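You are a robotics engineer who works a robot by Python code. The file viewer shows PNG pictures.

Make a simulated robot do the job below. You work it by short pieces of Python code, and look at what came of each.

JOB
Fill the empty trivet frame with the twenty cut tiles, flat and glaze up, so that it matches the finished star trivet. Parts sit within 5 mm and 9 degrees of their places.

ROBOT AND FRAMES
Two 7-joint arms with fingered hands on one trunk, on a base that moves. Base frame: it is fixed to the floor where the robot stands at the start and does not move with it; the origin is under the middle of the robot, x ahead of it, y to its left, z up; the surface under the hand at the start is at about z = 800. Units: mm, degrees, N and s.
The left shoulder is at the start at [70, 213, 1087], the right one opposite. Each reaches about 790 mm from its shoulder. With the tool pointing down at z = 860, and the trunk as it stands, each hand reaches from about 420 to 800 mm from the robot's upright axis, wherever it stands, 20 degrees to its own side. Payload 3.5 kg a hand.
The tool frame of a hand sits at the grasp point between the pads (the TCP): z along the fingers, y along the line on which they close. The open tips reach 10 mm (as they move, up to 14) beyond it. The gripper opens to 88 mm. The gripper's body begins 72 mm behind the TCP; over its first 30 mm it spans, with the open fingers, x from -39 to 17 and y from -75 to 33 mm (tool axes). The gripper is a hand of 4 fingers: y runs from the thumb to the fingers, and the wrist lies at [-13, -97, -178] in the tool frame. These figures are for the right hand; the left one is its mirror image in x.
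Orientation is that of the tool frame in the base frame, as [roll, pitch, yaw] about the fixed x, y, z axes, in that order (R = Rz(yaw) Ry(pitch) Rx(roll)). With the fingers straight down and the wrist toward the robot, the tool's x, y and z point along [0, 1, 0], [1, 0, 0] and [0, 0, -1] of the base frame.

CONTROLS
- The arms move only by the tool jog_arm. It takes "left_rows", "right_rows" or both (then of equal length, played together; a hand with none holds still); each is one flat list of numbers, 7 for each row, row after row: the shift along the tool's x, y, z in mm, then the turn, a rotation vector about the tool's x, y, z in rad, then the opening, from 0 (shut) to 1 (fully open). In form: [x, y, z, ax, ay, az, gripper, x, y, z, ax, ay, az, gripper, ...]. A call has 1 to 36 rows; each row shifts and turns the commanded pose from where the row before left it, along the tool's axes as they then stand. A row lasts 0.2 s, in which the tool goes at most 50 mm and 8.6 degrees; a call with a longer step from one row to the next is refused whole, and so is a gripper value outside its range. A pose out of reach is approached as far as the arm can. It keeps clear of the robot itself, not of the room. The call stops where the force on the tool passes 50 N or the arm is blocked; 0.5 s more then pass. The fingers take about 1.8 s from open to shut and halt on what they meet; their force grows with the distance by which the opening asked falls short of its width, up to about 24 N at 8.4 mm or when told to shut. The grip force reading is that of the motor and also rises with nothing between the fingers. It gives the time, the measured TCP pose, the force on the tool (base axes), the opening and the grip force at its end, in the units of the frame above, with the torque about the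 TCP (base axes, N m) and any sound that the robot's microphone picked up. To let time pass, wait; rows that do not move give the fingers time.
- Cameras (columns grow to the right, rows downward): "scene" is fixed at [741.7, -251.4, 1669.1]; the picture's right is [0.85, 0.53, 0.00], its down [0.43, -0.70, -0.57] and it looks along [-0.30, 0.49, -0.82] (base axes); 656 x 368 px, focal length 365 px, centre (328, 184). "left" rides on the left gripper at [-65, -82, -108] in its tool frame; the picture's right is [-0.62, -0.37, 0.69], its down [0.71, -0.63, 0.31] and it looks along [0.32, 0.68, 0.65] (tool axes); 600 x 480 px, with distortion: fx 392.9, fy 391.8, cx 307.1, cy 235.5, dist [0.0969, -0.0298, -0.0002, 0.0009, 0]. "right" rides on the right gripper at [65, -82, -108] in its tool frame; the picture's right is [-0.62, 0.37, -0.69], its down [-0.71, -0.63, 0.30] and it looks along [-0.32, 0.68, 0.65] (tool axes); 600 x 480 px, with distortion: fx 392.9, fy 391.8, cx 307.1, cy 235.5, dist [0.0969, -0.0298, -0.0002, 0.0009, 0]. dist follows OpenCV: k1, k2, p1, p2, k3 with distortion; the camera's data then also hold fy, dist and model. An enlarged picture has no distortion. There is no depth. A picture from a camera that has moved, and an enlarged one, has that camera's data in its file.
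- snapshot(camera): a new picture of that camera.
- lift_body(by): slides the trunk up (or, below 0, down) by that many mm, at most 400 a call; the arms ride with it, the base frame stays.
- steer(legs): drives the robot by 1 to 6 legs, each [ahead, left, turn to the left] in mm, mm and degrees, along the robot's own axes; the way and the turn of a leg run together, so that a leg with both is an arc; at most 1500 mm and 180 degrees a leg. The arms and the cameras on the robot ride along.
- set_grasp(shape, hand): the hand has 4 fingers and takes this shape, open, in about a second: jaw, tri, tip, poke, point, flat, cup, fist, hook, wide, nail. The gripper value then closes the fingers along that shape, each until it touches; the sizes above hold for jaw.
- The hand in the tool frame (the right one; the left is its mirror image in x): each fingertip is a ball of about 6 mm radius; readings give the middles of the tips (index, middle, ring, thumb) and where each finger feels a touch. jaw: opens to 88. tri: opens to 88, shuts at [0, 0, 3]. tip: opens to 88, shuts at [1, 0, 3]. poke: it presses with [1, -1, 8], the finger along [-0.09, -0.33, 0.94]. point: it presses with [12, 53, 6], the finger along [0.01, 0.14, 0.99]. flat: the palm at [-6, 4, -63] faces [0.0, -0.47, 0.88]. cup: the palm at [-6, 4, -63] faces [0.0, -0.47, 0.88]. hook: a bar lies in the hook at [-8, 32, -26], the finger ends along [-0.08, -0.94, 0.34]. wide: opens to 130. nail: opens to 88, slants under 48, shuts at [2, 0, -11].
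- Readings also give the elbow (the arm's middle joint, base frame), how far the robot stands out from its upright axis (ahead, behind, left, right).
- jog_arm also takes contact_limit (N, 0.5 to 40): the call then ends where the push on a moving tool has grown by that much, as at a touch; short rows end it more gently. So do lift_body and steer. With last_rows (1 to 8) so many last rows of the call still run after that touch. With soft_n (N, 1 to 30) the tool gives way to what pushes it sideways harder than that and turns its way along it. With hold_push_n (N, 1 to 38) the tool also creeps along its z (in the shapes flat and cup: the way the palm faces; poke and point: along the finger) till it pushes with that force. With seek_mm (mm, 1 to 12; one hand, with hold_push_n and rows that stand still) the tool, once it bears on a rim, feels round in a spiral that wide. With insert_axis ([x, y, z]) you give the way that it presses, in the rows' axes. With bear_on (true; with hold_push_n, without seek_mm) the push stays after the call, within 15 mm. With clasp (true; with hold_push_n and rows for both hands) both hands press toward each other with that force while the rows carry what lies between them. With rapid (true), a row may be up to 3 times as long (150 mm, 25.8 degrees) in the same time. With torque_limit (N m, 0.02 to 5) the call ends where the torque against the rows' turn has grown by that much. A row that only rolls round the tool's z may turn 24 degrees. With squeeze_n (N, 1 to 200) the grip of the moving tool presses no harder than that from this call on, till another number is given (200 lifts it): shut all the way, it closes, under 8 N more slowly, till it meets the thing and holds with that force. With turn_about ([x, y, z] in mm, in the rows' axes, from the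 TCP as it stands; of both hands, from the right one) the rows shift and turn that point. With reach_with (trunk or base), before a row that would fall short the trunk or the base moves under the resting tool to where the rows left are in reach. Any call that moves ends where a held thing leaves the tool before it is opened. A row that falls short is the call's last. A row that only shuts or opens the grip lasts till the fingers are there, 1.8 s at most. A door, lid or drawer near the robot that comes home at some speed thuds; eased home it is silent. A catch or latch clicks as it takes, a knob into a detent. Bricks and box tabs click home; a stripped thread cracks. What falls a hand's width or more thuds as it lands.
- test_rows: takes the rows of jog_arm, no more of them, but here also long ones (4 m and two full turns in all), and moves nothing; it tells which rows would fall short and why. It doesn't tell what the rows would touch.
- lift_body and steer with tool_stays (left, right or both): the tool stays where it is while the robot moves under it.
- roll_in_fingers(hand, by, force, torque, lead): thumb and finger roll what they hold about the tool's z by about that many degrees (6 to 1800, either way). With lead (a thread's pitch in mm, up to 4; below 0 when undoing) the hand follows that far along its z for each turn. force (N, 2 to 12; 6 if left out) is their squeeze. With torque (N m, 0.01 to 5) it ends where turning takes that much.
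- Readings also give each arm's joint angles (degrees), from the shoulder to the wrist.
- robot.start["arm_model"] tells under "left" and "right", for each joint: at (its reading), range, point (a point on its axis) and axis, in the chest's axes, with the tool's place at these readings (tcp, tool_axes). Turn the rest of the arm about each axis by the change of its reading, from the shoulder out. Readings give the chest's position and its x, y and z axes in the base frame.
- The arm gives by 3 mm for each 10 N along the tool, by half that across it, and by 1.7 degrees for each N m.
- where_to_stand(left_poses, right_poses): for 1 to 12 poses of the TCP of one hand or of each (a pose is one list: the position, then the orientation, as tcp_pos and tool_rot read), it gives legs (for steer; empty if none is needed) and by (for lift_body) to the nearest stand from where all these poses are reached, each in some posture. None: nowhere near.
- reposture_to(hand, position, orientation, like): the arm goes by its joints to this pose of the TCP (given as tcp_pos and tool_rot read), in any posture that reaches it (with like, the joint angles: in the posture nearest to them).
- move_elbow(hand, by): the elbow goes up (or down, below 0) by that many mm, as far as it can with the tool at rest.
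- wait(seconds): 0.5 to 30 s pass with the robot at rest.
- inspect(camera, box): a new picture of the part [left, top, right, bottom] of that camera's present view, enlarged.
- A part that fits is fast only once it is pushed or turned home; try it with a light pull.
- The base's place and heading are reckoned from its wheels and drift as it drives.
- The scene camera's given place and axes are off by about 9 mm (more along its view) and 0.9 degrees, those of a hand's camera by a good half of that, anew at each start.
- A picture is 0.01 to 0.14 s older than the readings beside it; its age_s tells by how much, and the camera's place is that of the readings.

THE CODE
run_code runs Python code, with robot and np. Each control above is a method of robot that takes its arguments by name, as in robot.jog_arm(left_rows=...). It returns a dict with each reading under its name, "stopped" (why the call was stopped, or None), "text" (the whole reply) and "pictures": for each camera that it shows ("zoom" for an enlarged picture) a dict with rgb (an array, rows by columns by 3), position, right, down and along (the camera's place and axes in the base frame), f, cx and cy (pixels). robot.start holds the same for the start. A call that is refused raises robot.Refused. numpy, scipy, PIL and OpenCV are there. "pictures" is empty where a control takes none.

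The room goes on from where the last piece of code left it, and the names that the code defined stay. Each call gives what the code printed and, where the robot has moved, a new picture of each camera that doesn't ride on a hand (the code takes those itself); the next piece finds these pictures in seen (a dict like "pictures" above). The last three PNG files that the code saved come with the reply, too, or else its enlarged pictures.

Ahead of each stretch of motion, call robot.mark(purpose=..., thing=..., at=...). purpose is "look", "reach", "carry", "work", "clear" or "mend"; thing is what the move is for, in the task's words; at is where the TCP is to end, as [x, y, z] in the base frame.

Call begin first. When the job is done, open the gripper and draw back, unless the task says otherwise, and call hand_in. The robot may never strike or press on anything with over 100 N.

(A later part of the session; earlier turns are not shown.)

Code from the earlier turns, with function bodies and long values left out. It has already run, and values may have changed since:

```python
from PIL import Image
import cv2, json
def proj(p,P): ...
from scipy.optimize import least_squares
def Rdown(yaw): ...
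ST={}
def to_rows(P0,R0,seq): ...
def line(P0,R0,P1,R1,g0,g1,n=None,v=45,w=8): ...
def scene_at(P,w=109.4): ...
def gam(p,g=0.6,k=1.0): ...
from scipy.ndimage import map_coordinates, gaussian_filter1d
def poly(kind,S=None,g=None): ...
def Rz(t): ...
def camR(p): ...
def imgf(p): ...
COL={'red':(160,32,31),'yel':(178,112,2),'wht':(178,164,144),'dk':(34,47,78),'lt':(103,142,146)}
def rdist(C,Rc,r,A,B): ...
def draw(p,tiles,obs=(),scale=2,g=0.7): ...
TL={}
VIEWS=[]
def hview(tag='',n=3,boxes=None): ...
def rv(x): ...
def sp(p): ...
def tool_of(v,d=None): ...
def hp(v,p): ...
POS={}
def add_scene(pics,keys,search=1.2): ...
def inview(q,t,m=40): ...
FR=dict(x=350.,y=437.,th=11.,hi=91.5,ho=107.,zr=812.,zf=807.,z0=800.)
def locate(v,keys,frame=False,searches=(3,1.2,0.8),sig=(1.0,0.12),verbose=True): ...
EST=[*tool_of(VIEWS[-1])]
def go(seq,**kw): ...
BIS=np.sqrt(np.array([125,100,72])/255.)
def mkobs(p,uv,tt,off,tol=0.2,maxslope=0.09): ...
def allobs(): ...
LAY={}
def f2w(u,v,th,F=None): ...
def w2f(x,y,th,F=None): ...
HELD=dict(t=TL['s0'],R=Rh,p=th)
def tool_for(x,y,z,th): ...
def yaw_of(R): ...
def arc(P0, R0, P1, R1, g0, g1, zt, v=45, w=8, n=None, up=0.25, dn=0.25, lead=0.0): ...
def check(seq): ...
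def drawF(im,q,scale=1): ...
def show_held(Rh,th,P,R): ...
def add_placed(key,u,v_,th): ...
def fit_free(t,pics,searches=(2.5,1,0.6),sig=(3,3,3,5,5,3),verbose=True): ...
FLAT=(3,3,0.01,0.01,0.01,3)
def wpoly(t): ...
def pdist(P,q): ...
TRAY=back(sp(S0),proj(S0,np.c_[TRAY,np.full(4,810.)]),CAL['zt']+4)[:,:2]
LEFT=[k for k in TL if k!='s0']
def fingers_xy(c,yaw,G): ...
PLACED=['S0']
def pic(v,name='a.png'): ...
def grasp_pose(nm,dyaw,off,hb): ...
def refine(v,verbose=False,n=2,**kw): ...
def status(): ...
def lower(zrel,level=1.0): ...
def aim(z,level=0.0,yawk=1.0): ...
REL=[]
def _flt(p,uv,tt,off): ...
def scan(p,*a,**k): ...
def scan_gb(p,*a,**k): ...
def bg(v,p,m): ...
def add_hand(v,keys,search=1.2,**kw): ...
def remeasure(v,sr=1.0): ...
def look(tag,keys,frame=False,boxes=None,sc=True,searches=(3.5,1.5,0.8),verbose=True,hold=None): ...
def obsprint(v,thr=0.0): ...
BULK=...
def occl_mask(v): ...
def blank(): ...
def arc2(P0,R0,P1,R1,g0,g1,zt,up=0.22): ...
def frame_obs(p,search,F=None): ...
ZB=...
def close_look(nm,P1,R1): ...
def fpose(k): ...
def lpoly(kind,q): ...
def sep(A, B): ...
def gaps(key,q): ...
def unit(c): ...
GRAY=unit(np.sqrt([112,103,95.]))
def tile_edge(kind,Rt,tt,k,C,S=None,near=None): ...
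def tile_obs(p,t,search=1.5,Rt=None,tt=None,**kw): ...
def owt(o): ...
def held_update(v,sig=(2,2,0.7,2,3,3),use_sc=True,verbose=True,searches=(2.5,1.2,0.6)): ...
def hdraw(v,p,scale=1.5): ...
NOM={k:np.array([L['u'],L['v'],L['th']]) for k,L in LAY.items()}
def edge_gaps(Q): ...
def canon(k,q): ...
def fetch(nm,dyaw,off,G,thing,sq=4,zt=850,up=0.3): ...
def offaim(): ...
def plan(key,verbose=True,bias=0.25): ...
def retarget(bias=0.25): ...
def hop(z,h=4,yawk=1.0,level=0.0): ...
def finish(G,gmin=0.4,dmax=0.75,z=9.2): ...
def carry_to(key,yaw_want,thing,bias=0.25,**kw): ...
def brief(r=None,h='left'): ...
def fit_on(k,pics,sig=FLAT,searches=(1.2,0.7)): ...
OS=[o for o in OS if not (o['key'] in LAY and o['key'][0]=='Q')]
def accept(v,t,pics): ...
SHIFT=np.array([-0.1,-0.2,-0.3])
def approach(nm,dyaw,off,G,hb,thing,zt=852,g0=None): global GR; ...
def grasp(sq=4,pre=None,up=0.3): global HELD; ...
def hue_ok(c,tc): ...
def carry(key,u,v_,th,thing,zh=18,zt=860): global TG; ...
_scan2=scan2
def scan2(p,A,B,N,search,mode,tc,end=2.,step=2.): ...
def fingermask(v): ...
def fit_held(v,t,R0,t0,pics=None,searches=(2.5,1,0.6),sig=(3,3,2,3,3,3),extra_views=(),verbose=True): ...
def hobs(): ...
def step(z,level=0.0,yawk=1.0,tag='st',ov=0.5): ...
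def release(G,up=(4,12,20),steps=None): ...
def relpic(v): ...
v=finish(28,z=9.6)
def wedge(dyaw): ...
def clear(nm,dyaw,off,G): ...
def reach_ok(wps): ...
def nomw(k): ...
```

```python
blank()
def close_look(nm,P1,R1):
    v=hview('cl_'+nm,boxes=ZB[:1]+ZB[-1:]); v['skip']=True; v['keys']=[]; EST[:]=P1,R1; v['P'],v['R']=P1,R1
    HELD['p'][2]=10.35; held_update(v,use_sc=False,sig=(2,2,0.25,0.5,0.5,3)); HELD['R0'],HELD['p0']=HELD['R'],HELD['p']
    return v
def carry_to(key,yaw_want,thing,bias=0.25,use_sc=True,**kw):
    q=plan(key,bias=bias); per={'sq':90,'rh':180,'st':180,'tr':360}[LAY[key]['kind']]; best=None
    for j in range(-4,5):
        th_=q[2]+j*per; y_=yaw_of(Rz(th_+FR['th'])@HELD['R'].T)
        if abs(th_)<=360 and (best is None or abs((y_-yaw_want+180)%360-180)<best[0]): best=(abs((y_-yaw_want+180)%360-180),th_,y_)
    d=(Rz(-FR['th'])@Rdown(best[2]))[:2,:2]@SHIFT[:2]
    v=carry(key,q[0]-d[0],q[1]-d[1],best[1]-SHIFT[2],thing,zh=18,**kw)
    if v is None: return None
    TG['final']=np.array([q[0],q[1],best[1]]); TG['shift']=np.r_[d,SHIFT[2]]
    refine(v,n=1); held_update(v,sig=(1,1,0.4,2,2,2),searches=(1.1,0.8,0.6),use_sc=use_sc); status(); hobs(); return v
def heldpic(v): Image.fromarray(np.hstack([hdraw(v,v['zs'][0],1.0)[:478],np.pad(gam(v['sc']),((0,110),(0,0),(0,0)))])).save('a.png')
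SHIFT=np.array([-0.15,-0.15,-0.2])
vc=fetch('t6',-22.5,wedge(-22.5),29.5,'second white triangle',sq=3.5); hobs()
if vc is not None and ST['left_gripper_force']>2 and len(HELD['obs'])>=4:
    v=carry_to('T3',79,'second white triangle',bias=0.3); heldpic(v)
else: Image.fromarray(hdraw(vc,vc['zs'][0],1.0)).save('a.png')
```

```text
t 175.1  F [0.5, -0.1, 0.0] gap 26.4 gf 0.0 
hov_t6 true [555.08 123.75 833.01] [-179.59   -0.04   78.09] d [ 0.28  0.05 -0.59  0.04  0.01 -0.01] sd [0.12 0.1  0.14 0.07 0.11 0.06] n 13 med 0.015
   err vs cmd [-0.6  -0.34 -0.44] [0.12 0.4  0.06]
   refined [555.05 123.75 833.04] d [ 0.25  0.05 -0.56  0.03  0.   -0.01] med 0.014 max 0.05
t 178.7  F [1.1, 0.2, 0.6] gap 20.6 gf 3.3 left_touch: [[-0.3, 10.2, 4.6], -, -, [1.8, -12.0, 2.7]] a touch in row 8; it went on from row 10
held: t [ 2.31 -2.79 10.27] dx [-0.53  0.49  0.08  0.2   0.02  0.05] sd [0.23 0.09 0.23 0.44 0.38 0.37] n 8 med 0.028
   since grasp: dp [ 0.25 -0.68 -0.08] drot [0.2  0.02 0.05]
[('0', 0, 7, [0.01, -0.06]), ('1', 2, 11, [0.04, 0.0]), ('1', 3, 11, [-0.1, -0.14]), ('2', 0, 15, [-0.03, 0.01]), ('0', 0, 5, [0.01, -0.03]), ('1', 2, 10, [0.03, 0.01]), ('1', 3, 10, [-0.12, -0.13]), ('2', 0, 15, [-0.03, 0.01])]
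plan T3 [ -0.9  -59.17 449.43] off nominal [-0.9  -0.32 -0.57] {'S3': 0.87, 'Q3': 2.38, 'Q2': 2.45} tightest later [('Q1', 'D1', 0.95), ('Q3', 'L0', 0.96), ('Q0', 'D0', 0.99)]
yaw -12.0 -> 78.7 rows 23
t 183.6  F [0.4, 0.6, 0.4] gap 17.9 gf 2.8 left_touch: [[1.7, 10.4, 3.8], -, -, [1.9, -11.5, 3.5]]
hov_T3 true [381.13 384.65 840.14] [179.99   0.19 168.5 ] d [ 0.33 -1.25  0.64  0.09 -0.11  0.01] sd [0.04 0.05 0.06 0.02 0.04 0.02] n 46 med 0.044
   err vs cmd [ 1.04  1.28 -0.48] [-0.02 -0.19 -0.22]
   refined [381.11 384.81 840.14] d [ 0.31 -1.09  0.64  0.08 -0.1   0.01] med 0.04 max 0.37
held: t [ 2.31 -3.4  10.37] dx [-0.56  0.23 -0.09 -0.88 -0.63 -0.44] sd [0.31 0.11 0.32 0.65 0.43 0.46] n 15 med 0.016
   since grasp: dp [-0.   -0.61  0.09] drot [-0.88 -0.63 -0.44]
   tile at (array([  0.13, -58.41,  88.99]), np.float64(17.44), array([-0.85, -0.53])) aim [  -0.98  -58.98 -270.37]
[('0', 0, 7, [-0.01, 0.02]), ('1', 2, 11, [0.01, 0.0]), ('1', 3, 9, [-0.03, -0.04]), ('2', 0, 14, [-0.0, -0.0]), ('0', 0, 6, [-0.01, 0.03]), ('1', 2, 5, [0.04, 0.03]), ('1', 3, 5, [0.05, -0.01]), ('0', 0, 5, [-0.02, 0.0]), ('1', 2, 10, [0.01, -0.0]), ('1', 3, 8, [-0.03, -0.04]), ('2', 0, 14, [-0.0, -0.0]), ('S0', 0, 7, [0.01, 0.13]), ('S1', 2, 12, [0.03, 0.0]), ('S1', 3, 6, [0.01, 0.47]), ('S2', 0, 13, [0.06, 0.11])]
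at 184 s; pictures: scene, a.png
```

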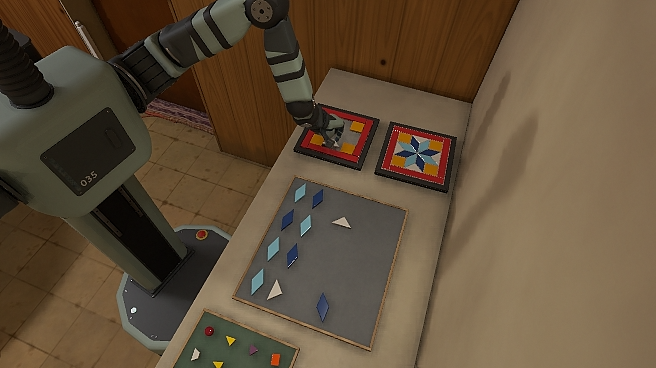

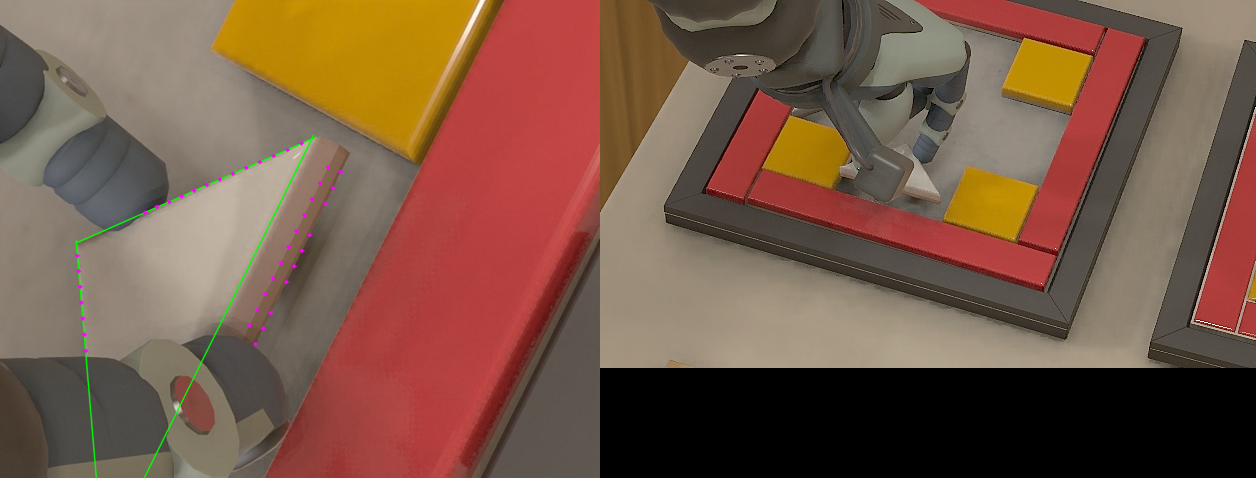

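```python
blank()
v=finish(28.5,z=9.4); relpic(v)
```

```text
side step [-0.6  -0.45 -8.04]
t 184.8  F [-0.7, 0.1, 0.9] gap 17.9 gf 3.3 left_touch: [[0.8, 9.1, 3.9], -, -, [2.3, -12.2, 3.2]]
st_T3 true [380.71 384.09 832.16] [-179.98    0.09  169.03] d [-0.89  2.29 -0.24 -0.04 -0.09 -0.07] sd [0.04 0.05 0.05 0.02 0.04 0.02] n 45 med 0.04
   err vs cmd [ 0.21 -0.27  0.06] [-0.    0.09 -0.12]
held: t [ 2.32 -3.35 10.4 ] dx [ 0.05 -0.   -0.03 -0.01 -0.04 -0.06] sd [0.29 0.11 0.31 0.59 0.42 0.43] n 15 med 0.022
   since grasp: dp [ 0.01 -0.56  0.12] drot [-0.9  -0.66 -0.5 ]
   tile at (array([ -0.4 , -59.01,  89.45]), np.float64(9.44), array([-0.77, -0.58])) aim [  -0.98  -58.98 -270.37]
   off aim [ 0.58 -0.03 -0.18] z 9.44 gaps expected {'S3': 0.81, 'Q3': 1.81, 'Q2': 3.02}
t 187.3  F [0.6, -0.1, 0.0] gap 26.3 gf 0.1 
rel_T3 true [380.9  383.74 851.68] [-179.93    0.17  169.  ] d [-0.9   0.04  0.38  0.   -0.18 -0.1 ] sd [0.04 0.05 0.06 0.02 0.03 0.02] n 48 med 0.038
   err vs cmd [ 0.19 -0.35 -0.48] [-0.06 -0.07 -0.03]
T3 uvth [ -1.43 -58.36  86.49] dz,tilt [ 0.2  1.1 -0.2] sd [0.79 0.25 0.91 2.66 1.11 1.  ] n 6 med 0.003
   refined [381.02 383.75 851.66] d [-0.78  0.05  0.36  0.01 -0.15 -0.08] med 0.033 max 0.33
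   rests at [ -1.46 -58.11  86.08] off nominal [-1.46  0.74 -3.92] shift on release (tool xy, deg) [1.32 0.42] -3.37
[('Q3', 1, 0, 3, [0.26, 0.27]), ('Q3', 1, 0, 16, [0.31, 0.33]), ('Q3', 1, 0, 12, [0.25, 0.28]), ('Q3', 1, 0, 16, [0.24, 0.23])]
   gaps {'S3': 0.39, 'Q3': 3.5, 'Q2': 1.4}
at 187 s; pictures: scene, a.png
```

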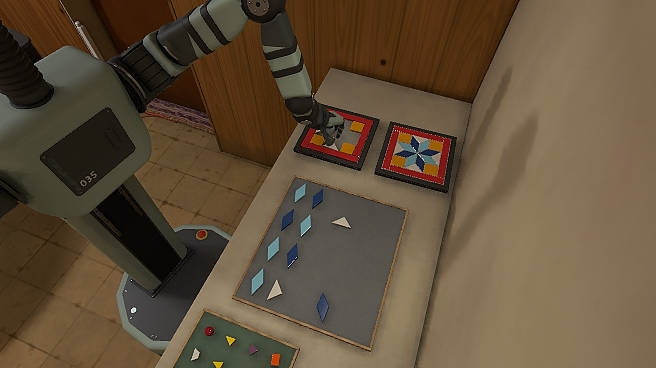

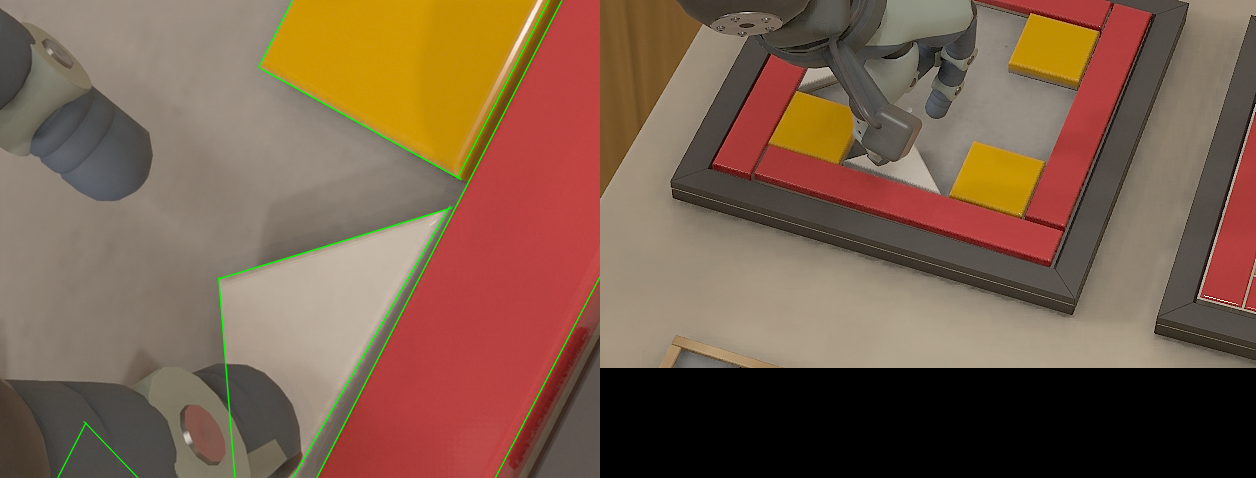

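```python
blank()
def f2w3(u,v_,z): x,y,_=f2w(u,v_,0); return np.array([x,y,FR['zf']+z])
def tilt(R,deg): return R@rv([deg,0,0])   # positive: index lower, thumb higher
tipI=np.array([-0.3,ST['left_finger_gap']/2+6.0,3.4]); print(ST['left_fingertips'],tipI)
q=fpose('T3'); Pp=lpoly('tr',q); print(Pp.round(1))
M=(Pp[0]+Pp[1])/2; e=unit(Pp[1]-Pp[0]); no=np.array([e[1],-e[0]]); print(M,no)
R1=tilt(Rdown(79),12); g=27/88
Pa=f2w3(*(M+8.4*no),8.3)-R1@tipI; print('thumb z',(Pa+R1@[0,-20,2.5])[2]-FR['zf']-7)
P0,R0=EST
seq=line(P0,R0,Pa+[0,0,9],R1,g,g,n=3)+[(Pa+[0,0,z],R1,g) for z in (4,1,0,0)]
if check(seq):
    robot.mark(purpose='mend',thing='second white triangle',at=[float(x) for x in Pa])
    go(seq)
    v=look('push0_T3',PLACED+LEFT,frame=True,hold=False); v['skip']=True
    def tip_f(tp): P,R=EST; w=P+R@tp; return np.r_[w2f(w[0],w[1],0)[:2],w[2]-FR['zf']]
    print('index at',tip_f(tipI).round(2),'gap to tile',pdist(lpoly('tr',fpose('T3')),tip_f(tipI)[:2])-5.8); obsprint(v,0.2); relpic(v)
```

```text
[[0.1, 20.3, 2.6], [6.6, -2.9, -40.3], [20.8, -5.8, -47.4], [0.0, -21.1, 3.1]] [-0.3  19.15  3.4 ]
[[ -0.2 -40.1]
 [-28.9 -65.1]
 [ 24.8 -68.8]]
[-14.57206921 -52.60798209] [-0.65715152  0.7537585 ]
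thumb z 10.320075536175636
t 188.7  F [-0.5, 0.1, -0.5] gap 26.3 gf 0.1 
push0_T3 true [352.03 371.85 828.8 ] [-168.09   -0.01  169.08] d [ 0.13 -0.15  1.    0.09 -0.01 -0.02] sd [0.04 0.04 0.06 0.03 0.05 0.03] n 39 med 0.051
   err vs cmd [-0.25 -0.27  0.88] [ 0.09 -0.01  0.08]
index at [-20.41 -46.47   9.21] gap to tile 2.6623358624710187
[('T3', 1, 2, 5, [0.16, 0.62]), ('Q3', 1, 0, 12, [0.28, 0.31]), ('Q3', 1, 0, 15, [0.22, 0.26]), ('Q3', 1, 0, 15, [0.24, 0.29])]
at 189 s; pictures: scene, a.png
```

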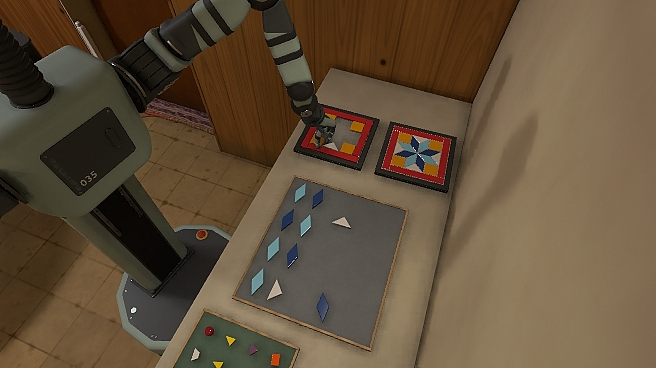

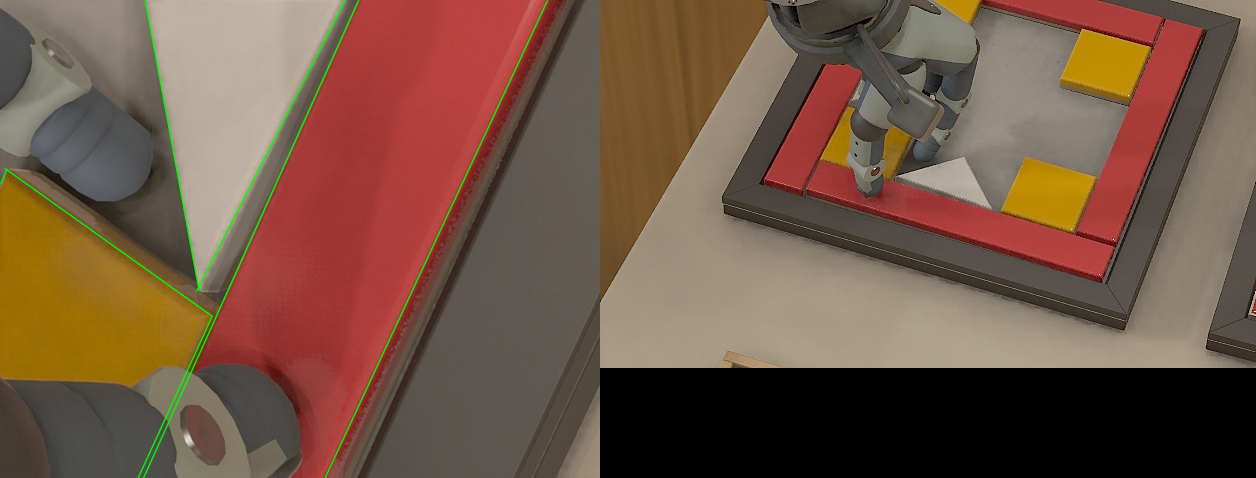

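```python
blank()
def fvec(du,dv,dz=0): return Rz(FR['th'])@np.array([du,dv,dz],float)
P,R=EST; d=fvec(2.0,-5.3,-1.2)
go([(P+d*s_+[0,0,-0.5*(1-s_)],R,g) for s_ in (0.3,0.6,0.85,1,1)])
def relook(tag,moved,guess=None,sig=(2,2,0.01,0.01,0.01,3)):
    v=look(tag,[k for k in PLACED if k not in moved]+LEFT,frame=True,hold=False); m=occl_mask(v); pics=[bg(v,p,m) for p in v['zs']]+[sp(v['sc'])]; out={}
    for k in moved:
        t=dict(POS[k])
        if guess and k in guess: t['x'],t['y'],t['th']=f2w(*guess[k])
        a=fit_free(t,pics,searches=(2,1,0.6),sig=sig)
        if a is not None: t.update(x=a[0][0],y=a[0][1],th=a[1]); out[k]=t
    return v,out
def commit(v,out):
    # tiles have moved: keep their old sightings under a retired key
    for k,t in out.items():
        old=k+'_%d'%len(VIEWS); POS[old]=POS[k]
        for o in OS+[o for w in VIEWS for o in w.get('obs',[])]:
            if o['key']==k: o['key']=old
        POS[k]=t
    v['keys']=PLACED+LEFT; remeasure(v,0.8); OS.extend(add_scene([v['sc']],[k for k in out if k[0]=='S'],0.8)); refine(v,n=1)
    for k in out: print('  ',k,fpose(k).round(2),'off nominal',(canon(k,fpose(k))-NOM[k]).round(2),gaps(k,fpose(k)))
v,out=relook('push1_T3',['T3','S3'],{'T3':(-0.9,-59.9,89.3)}); print('index at',tip_f(tipI).round(2))
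q=hp(v,v['zs'][0]); Image.fromarray(np.hstack([draw(q,list(out.values()),scale=1,g=0.6)[:478],np.pad(gam(v['sc']),((0,110),(0,0),(0,0)))])).save('a.png')
```

```text
t 190.0  F [0.4, 0.6, 1.2] gap 26.3 gf 0.0 left_touch: [[-1.5, 20.8, 10.2], -, -, -]
push1_T3 true [354.49 367.75 826.6 ] [-168.02    0.04  168.98] d [ 0.29  0.95 -0.3  -0.09 -0.02 -0.12] sd [0.06 0.09 0.06 0.04 0.06 0.03] n 18 med 0.042
   err vs cmd [-0.57  0.68 -1.  ] [-0.08 -0.03 -0.1 ]
T3 uvth [ -0.71 -58.99  88.02] dz,tilt [ 0. -0.  0.] sd [0.06 0.07 0.01 0.01 0.01 0.21] n 7 med 0.061
S3 uvth [ 10.4  -78.93  -0.71] dz,tilt [ 0. -0.  0.] sd [0.06 0.03 0.01 0.01 0.01 0.04] n 16 med 0.037
index at [-18.8  -51.01   6.99]
at 190 s; pictures: scene, a.png
```

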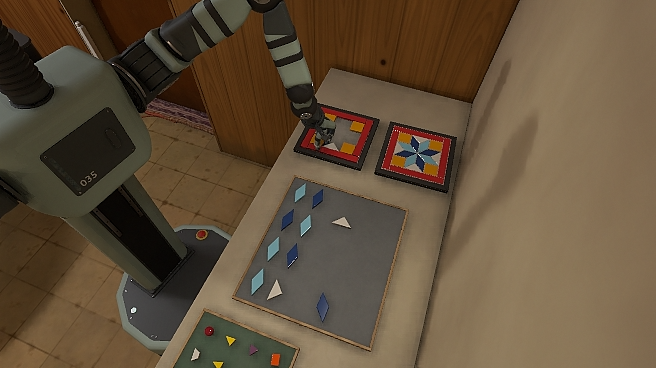

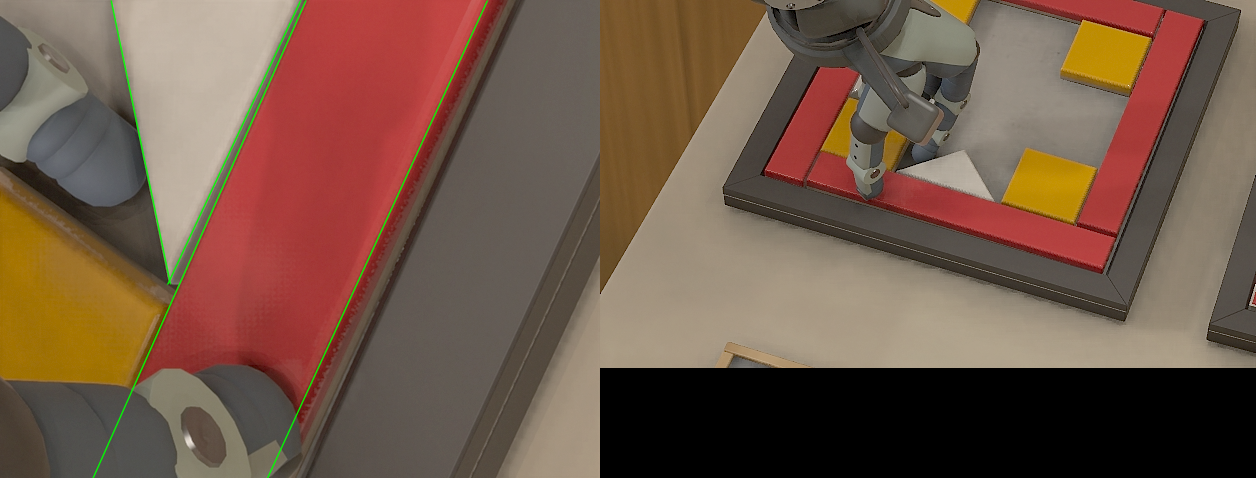

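```python
blank()
v['keys']=[k for k in PLACED if k!='T3']+LEFT; locate(v,v['keys'],searches=(1.2,0.8)); obsprint(v,0.15)
m=occl_mask(v); pics=[bg(v,p,m) for p in v['zs']]
t=out['T3']; a=fit_free(t,pics+[sp(v['sc'])],searches=(1.2,0.6),sig=FLAT); t.update(x=a[0][0],y=a[0][1],th=a[1]); print([(o['k'],o['near'],o['n'],o['res'].round(2).tolist()) for o in a[3]])
keep=POS['T3']; POS['T3']=t; print(gaps('T3',fpose('T3'))); plan('L3'); plan('D2'); plan('D3'); POS['T3']=keep
for w in VIEWS:
    r=[(o['k'],o['near'],o['res'].round(2).tolist()) for o in w.get('obs',[]) if o['key']=='Q3' and not w.get('skip')]
    if r: print(w['tag'],r[:6])
```

```text
push1_T3 true [354.58 367.17 826.57] [-168.16    0.04  169.05] d [ 0.38  0.37 -0.33  0.05 -0.05 -0.05] sd [0.05 0.04 0.06 0.04 0.05 0.03] n 31 med 0.049
[('Q3', 1, 0, 5, [0.28, 0.29]), ('S0', 1, 2, 13, [-0.08, -0.23]), ('Q3', 1, 0, 16, [0.21, 0.27]), ('S0', 1, 2, 13, [-0.09, -0.26]), ('Q3', 1, 0, 16, [0.24, 0.3])]
T3 uvth [ -0.78 -59.45  88.11] dz,tilt [0. 0. 0.] sd [0.05 0.06 0.01 0.01 0.01 0.18] n 7 med 0.031
[(0, 0, 6, [0.01, -0.06]), (2, 0, 11, [-0.03, 0.0]), (2, 0, 18, [-0.02, 0.02]), (0, 0, 7, [0.01, -0.06]), (2, 0, 18, [-0.06, -0.03]), (0, 0, 18, [0.07, 0.0]), (2, 0, 17, [0.03, 0.12])]
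{'S3': -0.0, 'Q3': 2.66, 'Q2': 2.38}
plan L3 [-14.99 -34.6  246.54] off nominal [-0.85 -0.46 -0.96] {'S3': 1.45, 'Q2': 1.18, 'T3': 0.99} tightest later [('Q1', 'D1', 0.93), ('D1', 'L1', 1.0), ('Q0', 'L1', 1.01)]
plan D2 [-35.1  -14.06 202.42] off nominal [-0.96  0.08 -0.08] {'S2': 1.29, 'Q2': 1.29, 'T2': 1.1} tightest later [('Q1', 'D1', 0.93), ('D1', 'L1', 1.0), ('Q0', 'L1', 1.01)]
plan D3 [ 13.95 -35.2  291.73] off nominal [-0.19 -1.06 -0.77] {'S3': 1.05, 'Q3': 1.16, 'T3': 0.88} tightest later [('Q1', 'D1', 0.93), ('D1', 'L1', 1.0), ('Q0', 'L1', 1.01)]
rel_Q3 [(0, 0, [0.03, 0.03]), (2, 2, [-0.01, -0.03]), (3, 0, [0.05, 0.06]), (0, 0, [0.02, 0.03]), (2, 2, [0.01, -0.01]), (2, 2, [0.0, -0.02])]
hov_Q2 [(0, 0, [-0.04, -0.04]), (2, 2, [0.02, -0.05]), (3, 0, [-0.02, -0.03])]
rel_Q2 [(0, 0, [0.05, 0.04]), (2, 2, [0.0, -0.0]), (3, 0, [-0.01, 0.06])]
hov_Q0 [(0, 0, [-0.03, -0.01]), (2, 2, [0.03, 0.04]), (3, 0, [0.01, 0.01]), (0, 0, [0.0, 0.01])]
rel_Q0 [(0, 0, [-0.05, -0.02]), (2, 2, [0.01, 0.03]), (3, 0, [-0.02, -0.01]), (0, 0, [0.01, 0.02])]
hov_Q1 [(2, 2, [0.06, 0.06]), (2, 2, [0.03, 0.04]), (0, 0, [0.03, 0.05]), (2, 2, [0.02, 0.03]), (3, 0, [0.06, 0.08])]
rel_Q1 [(0, 0, [0.01, 0.02]), (2, 2, [0.06, 0.07]), (0, 0, [0.03, 0.04]), (2, 2, [0.02, 0.03]), (0, 0, [0.03, 0.04]), (2, 2, [0.02, 0.03])]
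hov_T2 [(0, 0, [0.05, 0.06]), (2, 2, [0.01, 0.03]), (3, 0, [0.04, 0.06]), (0, 0, [0.07, 0.05]), (2, 2, [0.03, 0.02]), (3, 0, [0.07, 0.09])]
rel_T2 [(0, 0, [0.07, 0.06]), (2, 2, [0.02, 0.02]), (3, 0, [0.05, 0.07]), (0, 0, [0.06, 0.06]), (3, 0, [0.07, 0.09]), (2, 2, [0.04, 0.03])]
hov_T3 [(2, 0, [0.01, 0.01]), (0, 0, [0.03, 0.05]), (1, 0, [0.27, 0.32]), (2, 0, [0.34, 0.37]), (2, 0, [0.0, -0.01]), (0, 0, [0.04, 0.06])]
rel_T3 [(1, 0, [0.26, 0.27]), (2, 0, [0.04, 0.04]), (0, 0, [0.03, 0.06]), (1, 0, [0.31, 0.33]), (2, 0, [0.03, 0.02]), (2, 0, [0.04, 0.03])]
push1_T3 [(0, 0, [-0.0, 0.01]), (1, 0, [0.28, 0.29]), (0, 0, [0.01, 0.02]), (1, 0, [0.21, 0.27]), (0, 0, [0.02, 0.03]), (1, 0, [0.24, 0.3])]
at 190 s; pictures: none, as the robot has not moved
```

```python
blank()
v['skip']=True; EST[:]=tool_of(v); P,R=EST; g=27/88; Rl=Rdown(79)
Pp_=P+fvec(0.2,-1.3,0.9)
seq=[(P+fvec(0.1,-0.6,0.8),R,g),(Pp_,R,g),(Pp_,R,g),(Pp_+fvec(-1,1.5,3),R,g)]+line(Pp_+fvec(-1,1.5,3),R,Pp_+fvec(8,4,24),tilt(Rl,4),g,g,n=3)
robot.mark(purpose='mend',thing='second white triangle',at=[float(x) for x in seq[-1][0]])
go(seq)
v,out=relook('push2_T3',['T3','S3'],{'T3':(-0.7,-59.9,89.0)})
q=hp(v,v['zs'][0]); Image.fromarray(np.hstack([draw(q,list(out.values()),scale=1,g=0.6)[:478],np.pad(gam(v['sc']),((0,110),(0,0),(0,0)))])).save('a.png')
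```

```text
t 191.7  F [-0.7, 0.1, 0.3] gap 25.5 gf 0.1 
push2_T3 true [362.75 371.02 851.8 ] [-175.69    0.17  168.99] d [-0.15  0.62  0.   -0.12 -0.04 -0.21] sd [0.07 0.07 0.06 0.02 0.04 0.02] n 38 med 0.038
   err vs cmd [ 0.68 -0.45  0.33] [-0.33 -0.1  -0.01]
T3 uvth [  0.08 -59.57  89.15] dz,tilt [-0. -0.  0.] sd [0.05 0.06 0.01 0.01 0.01 0.2 ] n 9 med 0.059
S3 uvth [ 10.43 -79.05  -0.68] dz,tilt [ 0. -0.  0.] sd [0.05 0.03 0.01 0.01 0.01 0.04] n 17 med 0.027
at 192 s; pictures: scene, a.png
```

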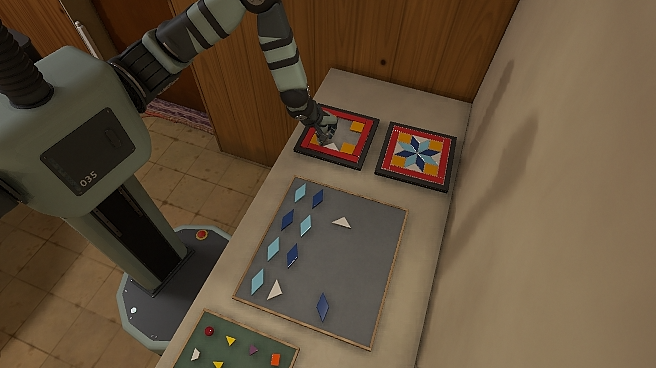

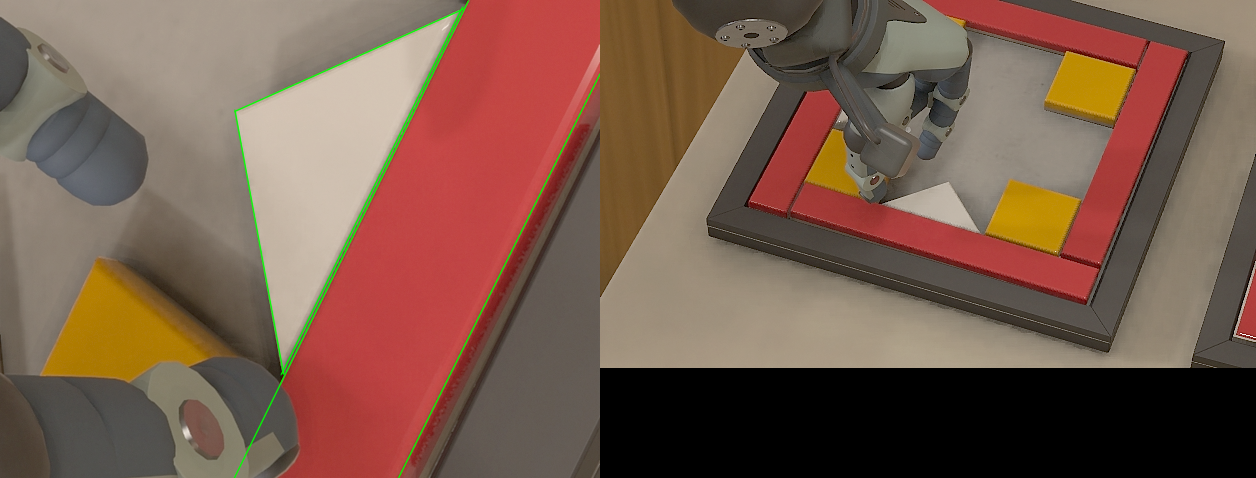

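```python
blank()
t=out['T3']; commit(v,{'T3':t})
vc=fetch('t12',22.5,wedge(22.5),29.5,'third white triangle',sq=2.8); hobs()
if vc is not None and ST['left_gripper_force']>1.5 and len(HELD['obs'])>=4:
    v=carry_to('T1',-56,'third white triangle',bias=0.3); heldpic(v)
else: Image.fromarray(hdraw(vc,vc['zs'][0],1.0)).save('a.png')
```

```text
refined [362.91 370.6  851.76] d [ 0.01  0.2  -0.04 -0.01  0.   -0.15] med 0.045 max 0.27
   T3 [  0.11 -59.87  89.16] off nominal [ 0.11 -1.01 -0.84] {'S3': 0.05, 'Q3': 1.78, 'Q2': 3.4}
t 195.9  F [-0.2, 0.1, -0.3] gap 27.8 gf 0.0 
hov_t12 true [492.94 -64.02 832.69] [-179.76   -0.13  122.89] d [-0.16 -0.22  1.69  0.06 -0.03  0.09] sd [0.06 0.13 0.13 0.07 0.04 0.04] n 20 med 0.055
   err vs cmd [ 0.03 -0.14 -0.77] [-0.02  0.27  0.19]
   refined [492.88 -64.01 832.67] d [-0.22 -0.21  1.67  0.03 -0.05  0.05] med 0.045 max 0.17
t 199.2  F [-0.5, 0.1, -0.4] gap 17.4 gf 2.7 left_touch: [[-2.2, 11.3, 2.7], -, -, [-2.1, -11.2, 2.7]] a touch in row 8; it went on from row 10
held: t [-2.17 -2.47 10.35] dx [-0.29 -0.23 -0.    0.04  0.11 -0.35] sd [0.22 0.38 0.25 0.49 0.47 0.6 ] n 4 med 0.015
   since grasp: dp [-0.1  -0.36  0.  ] drot [ 0.04  0.11 -0.35]
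[('0', 0, 11, [0.01, -0.02]), ('1', 2, 8, [-0.01, 0.05]), ('1', 3, 8, [-0.1, -0.03]), ('0', 0, 9, [0.01, -0.01])]
plan T1 [ -0.42  59.89 270.07] off nominal [-0.42  1.04  0.07] {'S1': 0.91, 'Q0': 2.73, 'Q1': 1.34} tightest later [('Q1', 'D1', 0.91), ('D1', 'L1', 0.97), ('Q0', 'L1', 0.98)]
yaw 32.6 -> -55.2 rows 25
t 205.3  F [0.1, 0.1, -0.4] gap 14.7 gf 3.1 left_touch: [[-1.8, 10.7, 4.2], -, -, [-1.9, -11.3, 3.2]]
hov_T1 true [359.3  497.   840.47] [179.73  -0.16  34.6 ] d [ 0.5   0.1  -0.43 -0.08 -0.   -0.  ] sd [0.05 0.05 0.08 0.02 0.03 0.02] n 54 med 0.051
   err vs cmd [ 2.04  0.13 -0.16] [-0.13 -0.28 -0.17]
   refined [359.27 496.98 840.44] d [ 0.47  0.08 -0.46 -0.08 -0.02  0.01] med 0.047 max 0.48
held: t [-2.59 -2.1  10.6 ] dx [ 0.5  -0.24 -0.25  0.46  0.89 -0.67] sd [0.21 0.31 0.15 0.75 1.42 0.72] n 6 med 0.016
   since grasp: dp [-0.42  0.37  0.25] drot [ 0.46  0.89 -0.67]
   tile at (array([  1.6 ,  58.98, -90.55]), np.float64(17.53), array([0.76, 0.82])) aim [ -0.23  59.81 -89.73]
[('0', 0, 10, [0.01, 0.0]), ('0', 0, 4, [-0.01, -0.01]), ('0', 0, 8, [0.01, -0.0]), ('S0', 3, 9, [-0.08, -0.02]), ('S1', 0, 10, [0.05, -0.02]), ('S2', 3, 16, [-0.09, 0.06])]
at 205 s; pictures: scene, a.png
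```

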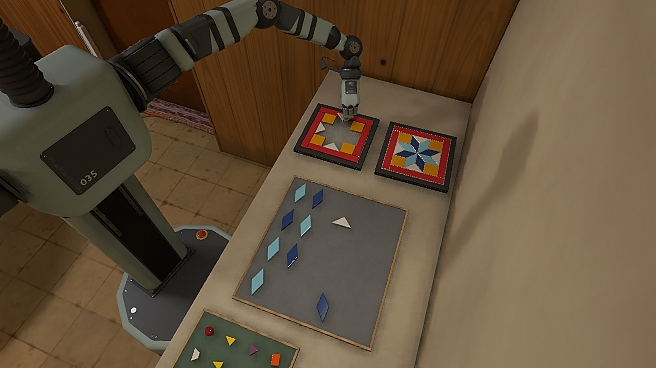

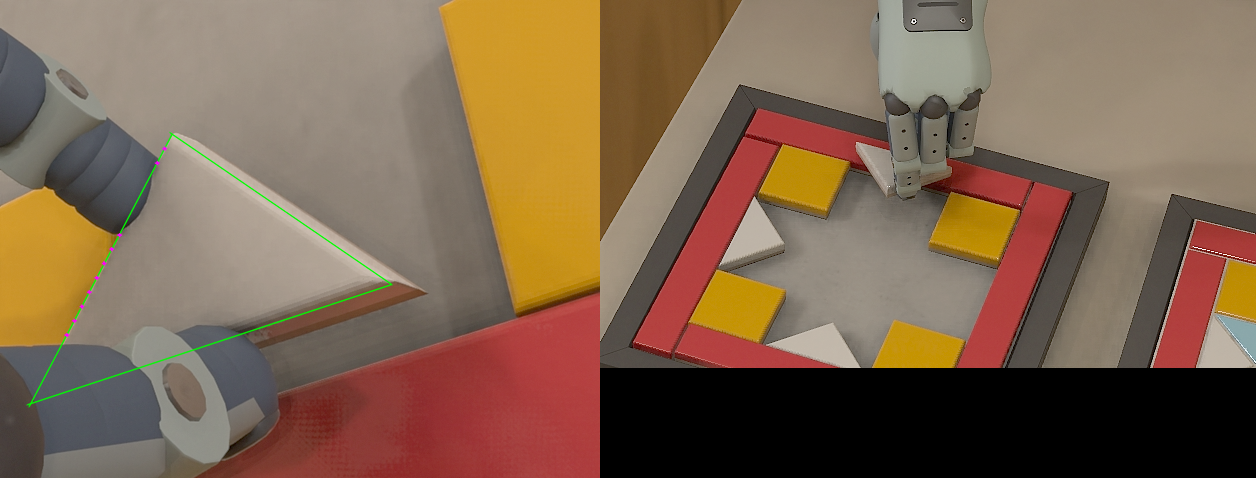

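```python
blank()
def scan_side(p,A,B,N,search,mode,tc,end=2.,step=2.):
    F=imgf(p); H,W=F.shape[:2]; L=np.linalg.norm(B-A); e=(B-A)/L
    if L>100: step=3.
    ts=np.arange(end+step/2,L-end,step); M=A+ts[:,None]*e; uv=proj(p,M); d=proj(p,M+e)-uv; oo=proj(p,M+N)-uv; sl=np.linalg.norm(d,axis=1); out=[];tt=[];off=[]
    ref=np.sqrt(np.array(COL[tc])/255.); dirn=unit(unit(BIS)-unit(ref)); ub=unit(BIS)
    def bis(c): n=unit(c); return np.linalg.norm(n-ub)<0.17 and c[0]>c[2]*1.04
    for i in np.nonzero((sl>1e-6)&(uv[:,0]>3)&(uv[:,0]<W-3)&(uv[:,1]>3)&(uv[:,1]<H-3))[0]:
        t=d[i]/sl[i]; n=np.array([t[1],-t[0]]); sc=oo[i]@n
        if sc<0: n=-n; sc=-sc
        if sc<0.25: continue
        r=max(search*sc,2.0); pad=max(4,0.7*sc); xs=np.arange(-r-pad,r+pad+.01,0.5); ys=np.linspace(-step/2,step/2,9)*sl[i]
        G=uv[i]+xs[:,None,None]*n+ys[None,:,None]*t-0.5
        if G.min()<0 or G[...,0].max()>W-1 or G[...,1].max()>H-1: continue
        pr=np.stack([map_coordinates(F[...,c],[G[...,1],G[...,0]],order=1).mean(1) for c in range(3)],1)
        sg=max(1.6,0.22*sc); k=int(pad*2); kk=int(max(2.5,0.4*sc)*2)
        if mode=='gb' and tc!='wht': g=gaussian_filter1d(unit(pr)@dirn,sg,order=1,mode='nearest')*sg*2.5; thr=0.022
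        elif mode=='gb': g=-gaussian_filter1d(pr[:,1:].mean(1),sg,order=1,mode='nearest')*sg*2.5; thr=0.018
        else: g=np.linalg.norm(gaussian_filter1d(pr,sg,axis=0,order=1,mode='nearest'),axis=1)*sg*2.5; thr=0.03
        best=None
        for j in range(k,len(xs)-k):
            if not (g[j]>=g[j-1] and g[j]>g[j+1] and g[j]>thr): continue
            if not bis(pr[j+kk] if mode=='gb' else pr[j-kk]): continue
            s_=g[j]*(1-0.35*(xs[j]/r)**2)
            if best is None or s_>best[0]: best=(s_,j)
        if best is None: continue
        j=best[1]; x=xs[j]+0.25*(g[j-1]-g[j+1])/(g[j-1]-2*g[j]+g[j+1]); out.append(uv[i]+x*n); tt.append(ts[i]); off.append(x/sc)
    return _flt(p,np.array(out).reshape(-1,2),np.array(tt),np.array(off))
def tile_obs(p,t,search=1.5,Rt=None,tt=None,**kw):
    if Rt is None: Rt=Rz(t['th']); tt=np.array([t['x'],t['y'],t['z']])
    res_=p['f']/np.linalg.norm(p['position']-tt); scene=p['position'][2]>1500; out=[]; al=t.get('aloft')
    for k in range(len(poly(t['kind']))):
        A,B_,N,near,nc=tile_edge(t['kind'],Rt,tt,k,p['position'])
        if nc<-0.02:
            o=mkobs(p,*scan2(p,A,B_,N,search,'far',t['col']),tol=0.2 if scene else 0.14,maxslope=0.1)
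            if o: o.update(k=k,near=0,nc=nc); out.append(o)
        elif nc>0.1 and search<=1.3 and res_>(1.7 if al else 2.6):
            if not al and t.get('name') in LAY and covered(t['name'],k): continue
            tn=nc/np.sqrt(1-nc*nc)
            for typ,mode in ((2,'gb'),(3,'bot')):
                if typ==3 and not al or typ==2 and nc<0.22: continue
                A,B_,N,_,_=tile_edge(t['kind'],Rt,tt,k,p['position'],near=typ)
                o=mkobs(p,*scan_side(p,A,B_,N,min(search,max(1.3*tn,0.5)),mode,t['col']),tol=0.12,maxslope=0.07)
                if o and o['n']>=4: o.update(k=k,near=typ,nc=nc); out.append(o)
    return out
def covered(key,k):
    # is this side hidden by a placed neighbour or the rim?
    A=lpoly(LAY[key]['kind'],fpose(key)); a,b=A[k],A[(k+1)%len(A)]; e=unit(b-a); q=(a+b)/2+np.array([e[1],-e[0]])*5
    if np.abs(q).max()>89: return True
    return key[0]!='S' and any(pdist(lpoly(LAY[j]['kind'],fpose(j)),q)<0 for j in PLACED if j!=key)
held_update(v,sig=(1,1,0.3,2,2,2),searches=(1.0,0.6)); status(); hobs()
def release(G,up=(4,12,20),steps=None):
    P,R=EST; g=G/88; held=show_held(HELD['R'],HELD['p'],P,R)
    robot.mark(purpose='clear',thing=TG['thing'],at=[float(P[0]),float(P[1]),float(P[2]+up[-1])])
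    go([(P,R,g),(P,R,g)]+[(P+[0,0,z],R,g) for z in up])
    t=add_placed(TG['key'],*held[0])
    v=look('rel_'+TG['key'],[k for k in PLACED if k!=TG['key']]+LEFT,frame=True,hold=False); v['sc']=scene_at([t['x'],t['y'],t['z']])
    m=occl_mask(v); pics=[bg(v,p,m) for p in v['zs']]+[sp(v['sc'])]
    a=fit_free(t,pics,searches=(1.8,1,0.6),sig=(2,2,1,3,3,3)); REL.append((TG['key'],held,a))
    return v,t,pics,a
def accept(v,t,pics):
    tt,th_,x,ob=fit_free(t,pics,sig=FLAT,searches=(1.8,1,0.6),verbose=False); t.update(x=tt[0],y=tt[1],th=th_)
    if t['name'] not in PLACED: PLACED.append(t['name'])
    v['keys']=PLACED+LEFT; remeasure(v,0.8)
    if t['col']=='wht': OS.extend(add_scene([v['sc']],[t['name']],0.8))
    refine(v,n=1); q=fpose(t['name']); d=q-REL[-1][1][0]; dt=(Rz(-FR['th'])@EST[1])[:2,:2].T@d[:2]
    print('   rests at',q.round(2),'off nominal',(canon(t['name'],q)-NOM[t['name']]).round(2),'shift on release (tool xy, deg)',dt.round(2),d[2].round(2))
v=finish(31,z=9.3); relpic(v)
```

```text
held: t [-2.71 -2.06 10.52] dx [ 0.09 -0.1   0.08 -0.38  0.98  0.34] sd [0.08 0.12 0.09 0.29 0.51 0.24] n 17 med 0.044
   since grasp: dp [-0.54  0.41  0.17] drot [ 0.09  1.87 -0.32]
   tile at (array([  1.51,  58.89, -90.2 ]), np.float64(17.61), array([0.39, 1.79])) aim [ -0.23  59.81 -89.73]
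[('0', 0, 10, [0.0, 0.01]), ('1', 2, 6, [0.0, -0.02]), ('1', 3, 5, [0.09, 0.09]), ('2', 3, 17, [0.07, 0.11]), ('0', 0, 4, [-0.01, -0.0]), ('1', 2, 8, [0.01, -0.01]), ('1', 3, 7, [0.11, 0.1]), ('2', 3, 4, [0.04, 0.09]), ('0', 0, 9, [0.0, 0.01]), ('1', 2, 5, [-0.02, -0.02]), ('1', 3, 4, [0.08, 0.08]), ('2', 3, 17, [0.07, 0.11]), ('S0', 2, 9, [0.29, -0.03]), ('S0', 3, 10, [0.05, -0.12]), ('S1', 0, 10, [-0.02, 0.01]), ('S2', 2, 9, [-0.89, -0.72]), ('S2', 3, 16, [-0.0, 0.15])]
   side step [-1.41  0.43 -8.31]
t 206.4  F [0.2, 0.6, -0.6] gap 14.7 gf 2.4 left_touch: [[-1.7, 10.8, 4.0], -, -, [-2.0, -10.7, 3.1]]
st_T1 true [357.01 497.61 831.68] [179.72  -0.07  35.11] d [ 0.01 -0.29  0.28 -0.01  0.04 -0.09] sd [0.06 0.05 0.09 0.03 0.03 0.02] n 49 med 0.042
   err vs cmd [-0.86  0.19 -0.45] [-0.07  0.09  0.02]
held: t [-2.7  -2.03 10.61] dx [ 0.03  0.03 -0.09  0.06 -0.05  0.09] sd [0.08 0.12 0.09 0.29 0.47 0.25] n 15 med 0.035
   since grasp: dp [-0.53  0.44  0.26] drot [ 0.15  1.82 -0.23]
   tile at (array([ -0.58,  59.9 , -89.61]), np.float64(8.76), array([0.36, 1.69])) aim [ -0.23  59.81 -89.73]
   off aim [-0.35  0.09  0.12] z 8.76 gaps expected {'S1': 0.73, 'Q0': 3.08, 'Q1': 0.98}
t 209.1  F [0.2, -0.3, -0.4] gap 27.6 gf 0.1 
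rel_T1 true [356.78 497.89 852.22] [179.73  -0.13  35.13] d [ 0.68 -0.41 -0.08 -0.04 -0.06 -0.07] sd [0.05 0.04 0.08 0.02 0.02 0.02] n 59 med 0.054
   err vs cmd [-0.23  0.28  0.55] [ 0.05 -0.04  0.01]
T1 uvth [ -1.25  60.62 -89.51] dz,tilt [-0.17  0.02  0.06] sd [0.64 1.38 0.66 1.05 2.67 1.  ] n 4 med 0.002
   refined [356.73 497.9  852.22] d [ 0.63 -0.4  -0.08 -0.03 -0.06 -0.07] med 0.041 max 0.23
   rests at [ -1.63  60.45 -89.52] off nominal [-1.63  1.59  0.48] shift on release (tool xy, deg) [-0.75 -0.92] 0.09
[('S1', 3, 0, 5, [-0.23, -0.16])]
   gaps {'S1': 0.09, 'Q0': 4.14, 'Q1': 0.14}
at 209 s; pictures: scene, a.png
```

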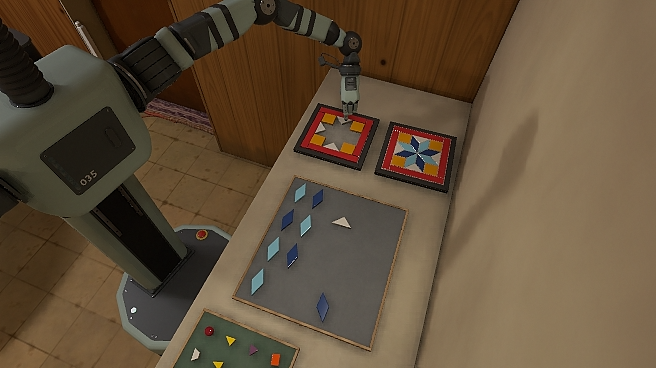

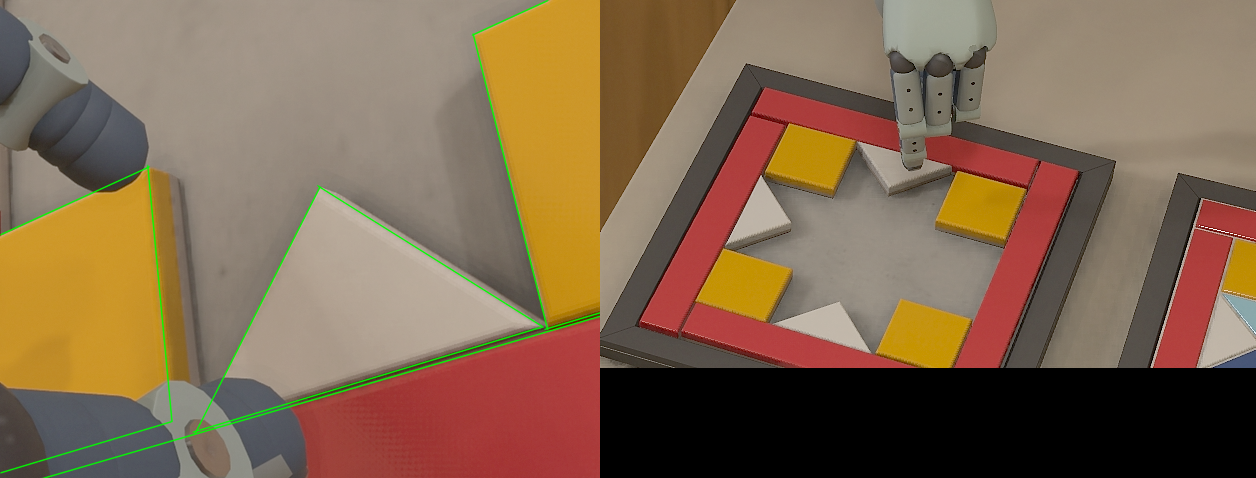

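```python
blank()
vc=fetch('t9',-157.5,wedge(-157.5),29.5,'fourth white triangle',sq=3.0); hobs()
if vc is not None and ST['left_gripper_force']>1.5 and len(HELD['obs'])>=4:
    v=carry_to('T0',34,'fourth white triangle',bias=0.3); heldpic(v); obsprint(v,0.2)
else: Image.fromarray(hdraw(vc,vc['zs'][0],1.0)).save('a.png')
```

```text
t 213.4  F [0.3, -1.0, 0.0] gap 25.9 gf 0.0 
hov_t9 true [533.16 174.85 831.22] [-179.98    0.1    35.49] d [ 0.26  0.75  0.02 -0.2  -0.03 -0.01] sd [0.06 0.05 0.09 0.03 0.06 0.02] n 20 med 0.021
   err vs cmd [ 0.51 -0.04 -2.22] [-0.04  0.09  0.01]
   refined [533.11 174.8  831.29] d [ 0.21  0.7   0.09 -0.17 -0.03 -0.  ] med 0.024 max 0.19
t 216.5  F [-0.2, 0.0, 1.6] gap 18.0 gf 2.5 left_touch: [[0.8, 14.6, 4.5], -, -, [2.0, -10.5, 3.2]] a touch in row 8; it went on from row 10
held: t [ 2.54  2.83 10.3 ] dx [-0.49 -0.69  0.05 -0.05 -0.01 -0.78] sd [0.13 0.21 0.23 0.35 0.46 0.27] n 7 med 0.012
   since grasp: dp [ 0.45  0.71 -0.05] drot [-0.05 -0.01 -0.78]
[('0', 2, 10, [0.01, 0.02]), ('0', 3, 9, [-0.05, -0.05]), ('1', 0, 18, [-0.01, -0.01]), ('2', 0, 8, [0.01, -0.04]), ('0', 2, 10, [0.0, 0.01]), ('0', 3, 10, [-0.05, -0.06]), ('1', 0, 14, [-0.0, -0.01])]
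plan T0 [ 58.82   0.72 179.69] off nominal [-0.03  0.72 -0.31] {'S0': 0.99, 'Q3': 3.24, 'Q0': 0.83} tightest later [('Q0', 'L1', 0.96), ('D1', 'L1', 0.98), ('Q3', 'L0', 1.0)]
yaw -54.5 -> 34.8 rows 22
t 221.2  F [0.5, -0.2, -0.5] gap 15.1 gf 2.5 left_touch: [[2.0, 12.2, 4.2], -, -, [1.8, -9.7, 3.1]]
hov_T0 true [423.23 449.16 841.65] [-179.92   -0.16  124.85] d [-0.47  0.56  0.35 -0.11 -0.09 -0.05] sd [0.06 0.05 0.08 0.06 0.06 0.05] n 29 med 0.034
   err vs cmd [0.28 0.91 1.04] [0.08 0.16 0.02]
   refined [423.28 449.13 841.61] d [-0.42  0.53  0.31 -0.07 -0.07 -0.03] med 0.029 max 0.09
held: t [ 2.4   2.77 10.19] dx [-0.    0.15  0.1   1.06 -0.21 -0.01] sd [0.13 0.22 0.23 0.42 0.9  0.3 ] n 12 med 0.036
   since grasp: dp [-0.14 -0.06 -0.1 ] drot [ 1.06 -0.21 -0.01]
   tile at (array([  59.36,    1.6 , -180.09]), np.float64(19.1), array([ 0.86, -0.38])) aim [  58.9     0.92 -180.11]
[('0', 2, 10, [0.02, 0.01]), ('0', 3, 6, [-0.07, -0.11]), ('1', 0, 22, [-0.01, -0.0]), ('2', 0, 8, [-0.01, 0.01]), ('2', 0, 7, [0.01, 0.01]), ('0', 2, 10, [0.02, 0.01]), ('0', 3, 6, [-0.07, -0.11]), ('1', 0, 15, [-0.0, 0.0]), ('S0', 2, 6, [0.11, -0.08]), ('S0', 3, 7, [0.35, 0.27]), ('S1', 3, 7, [1.14, 1.22]), ('S2', 0, 16, [-0.05, 0.14])]
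[]
at 221 s; pictures: scene, a.png
```

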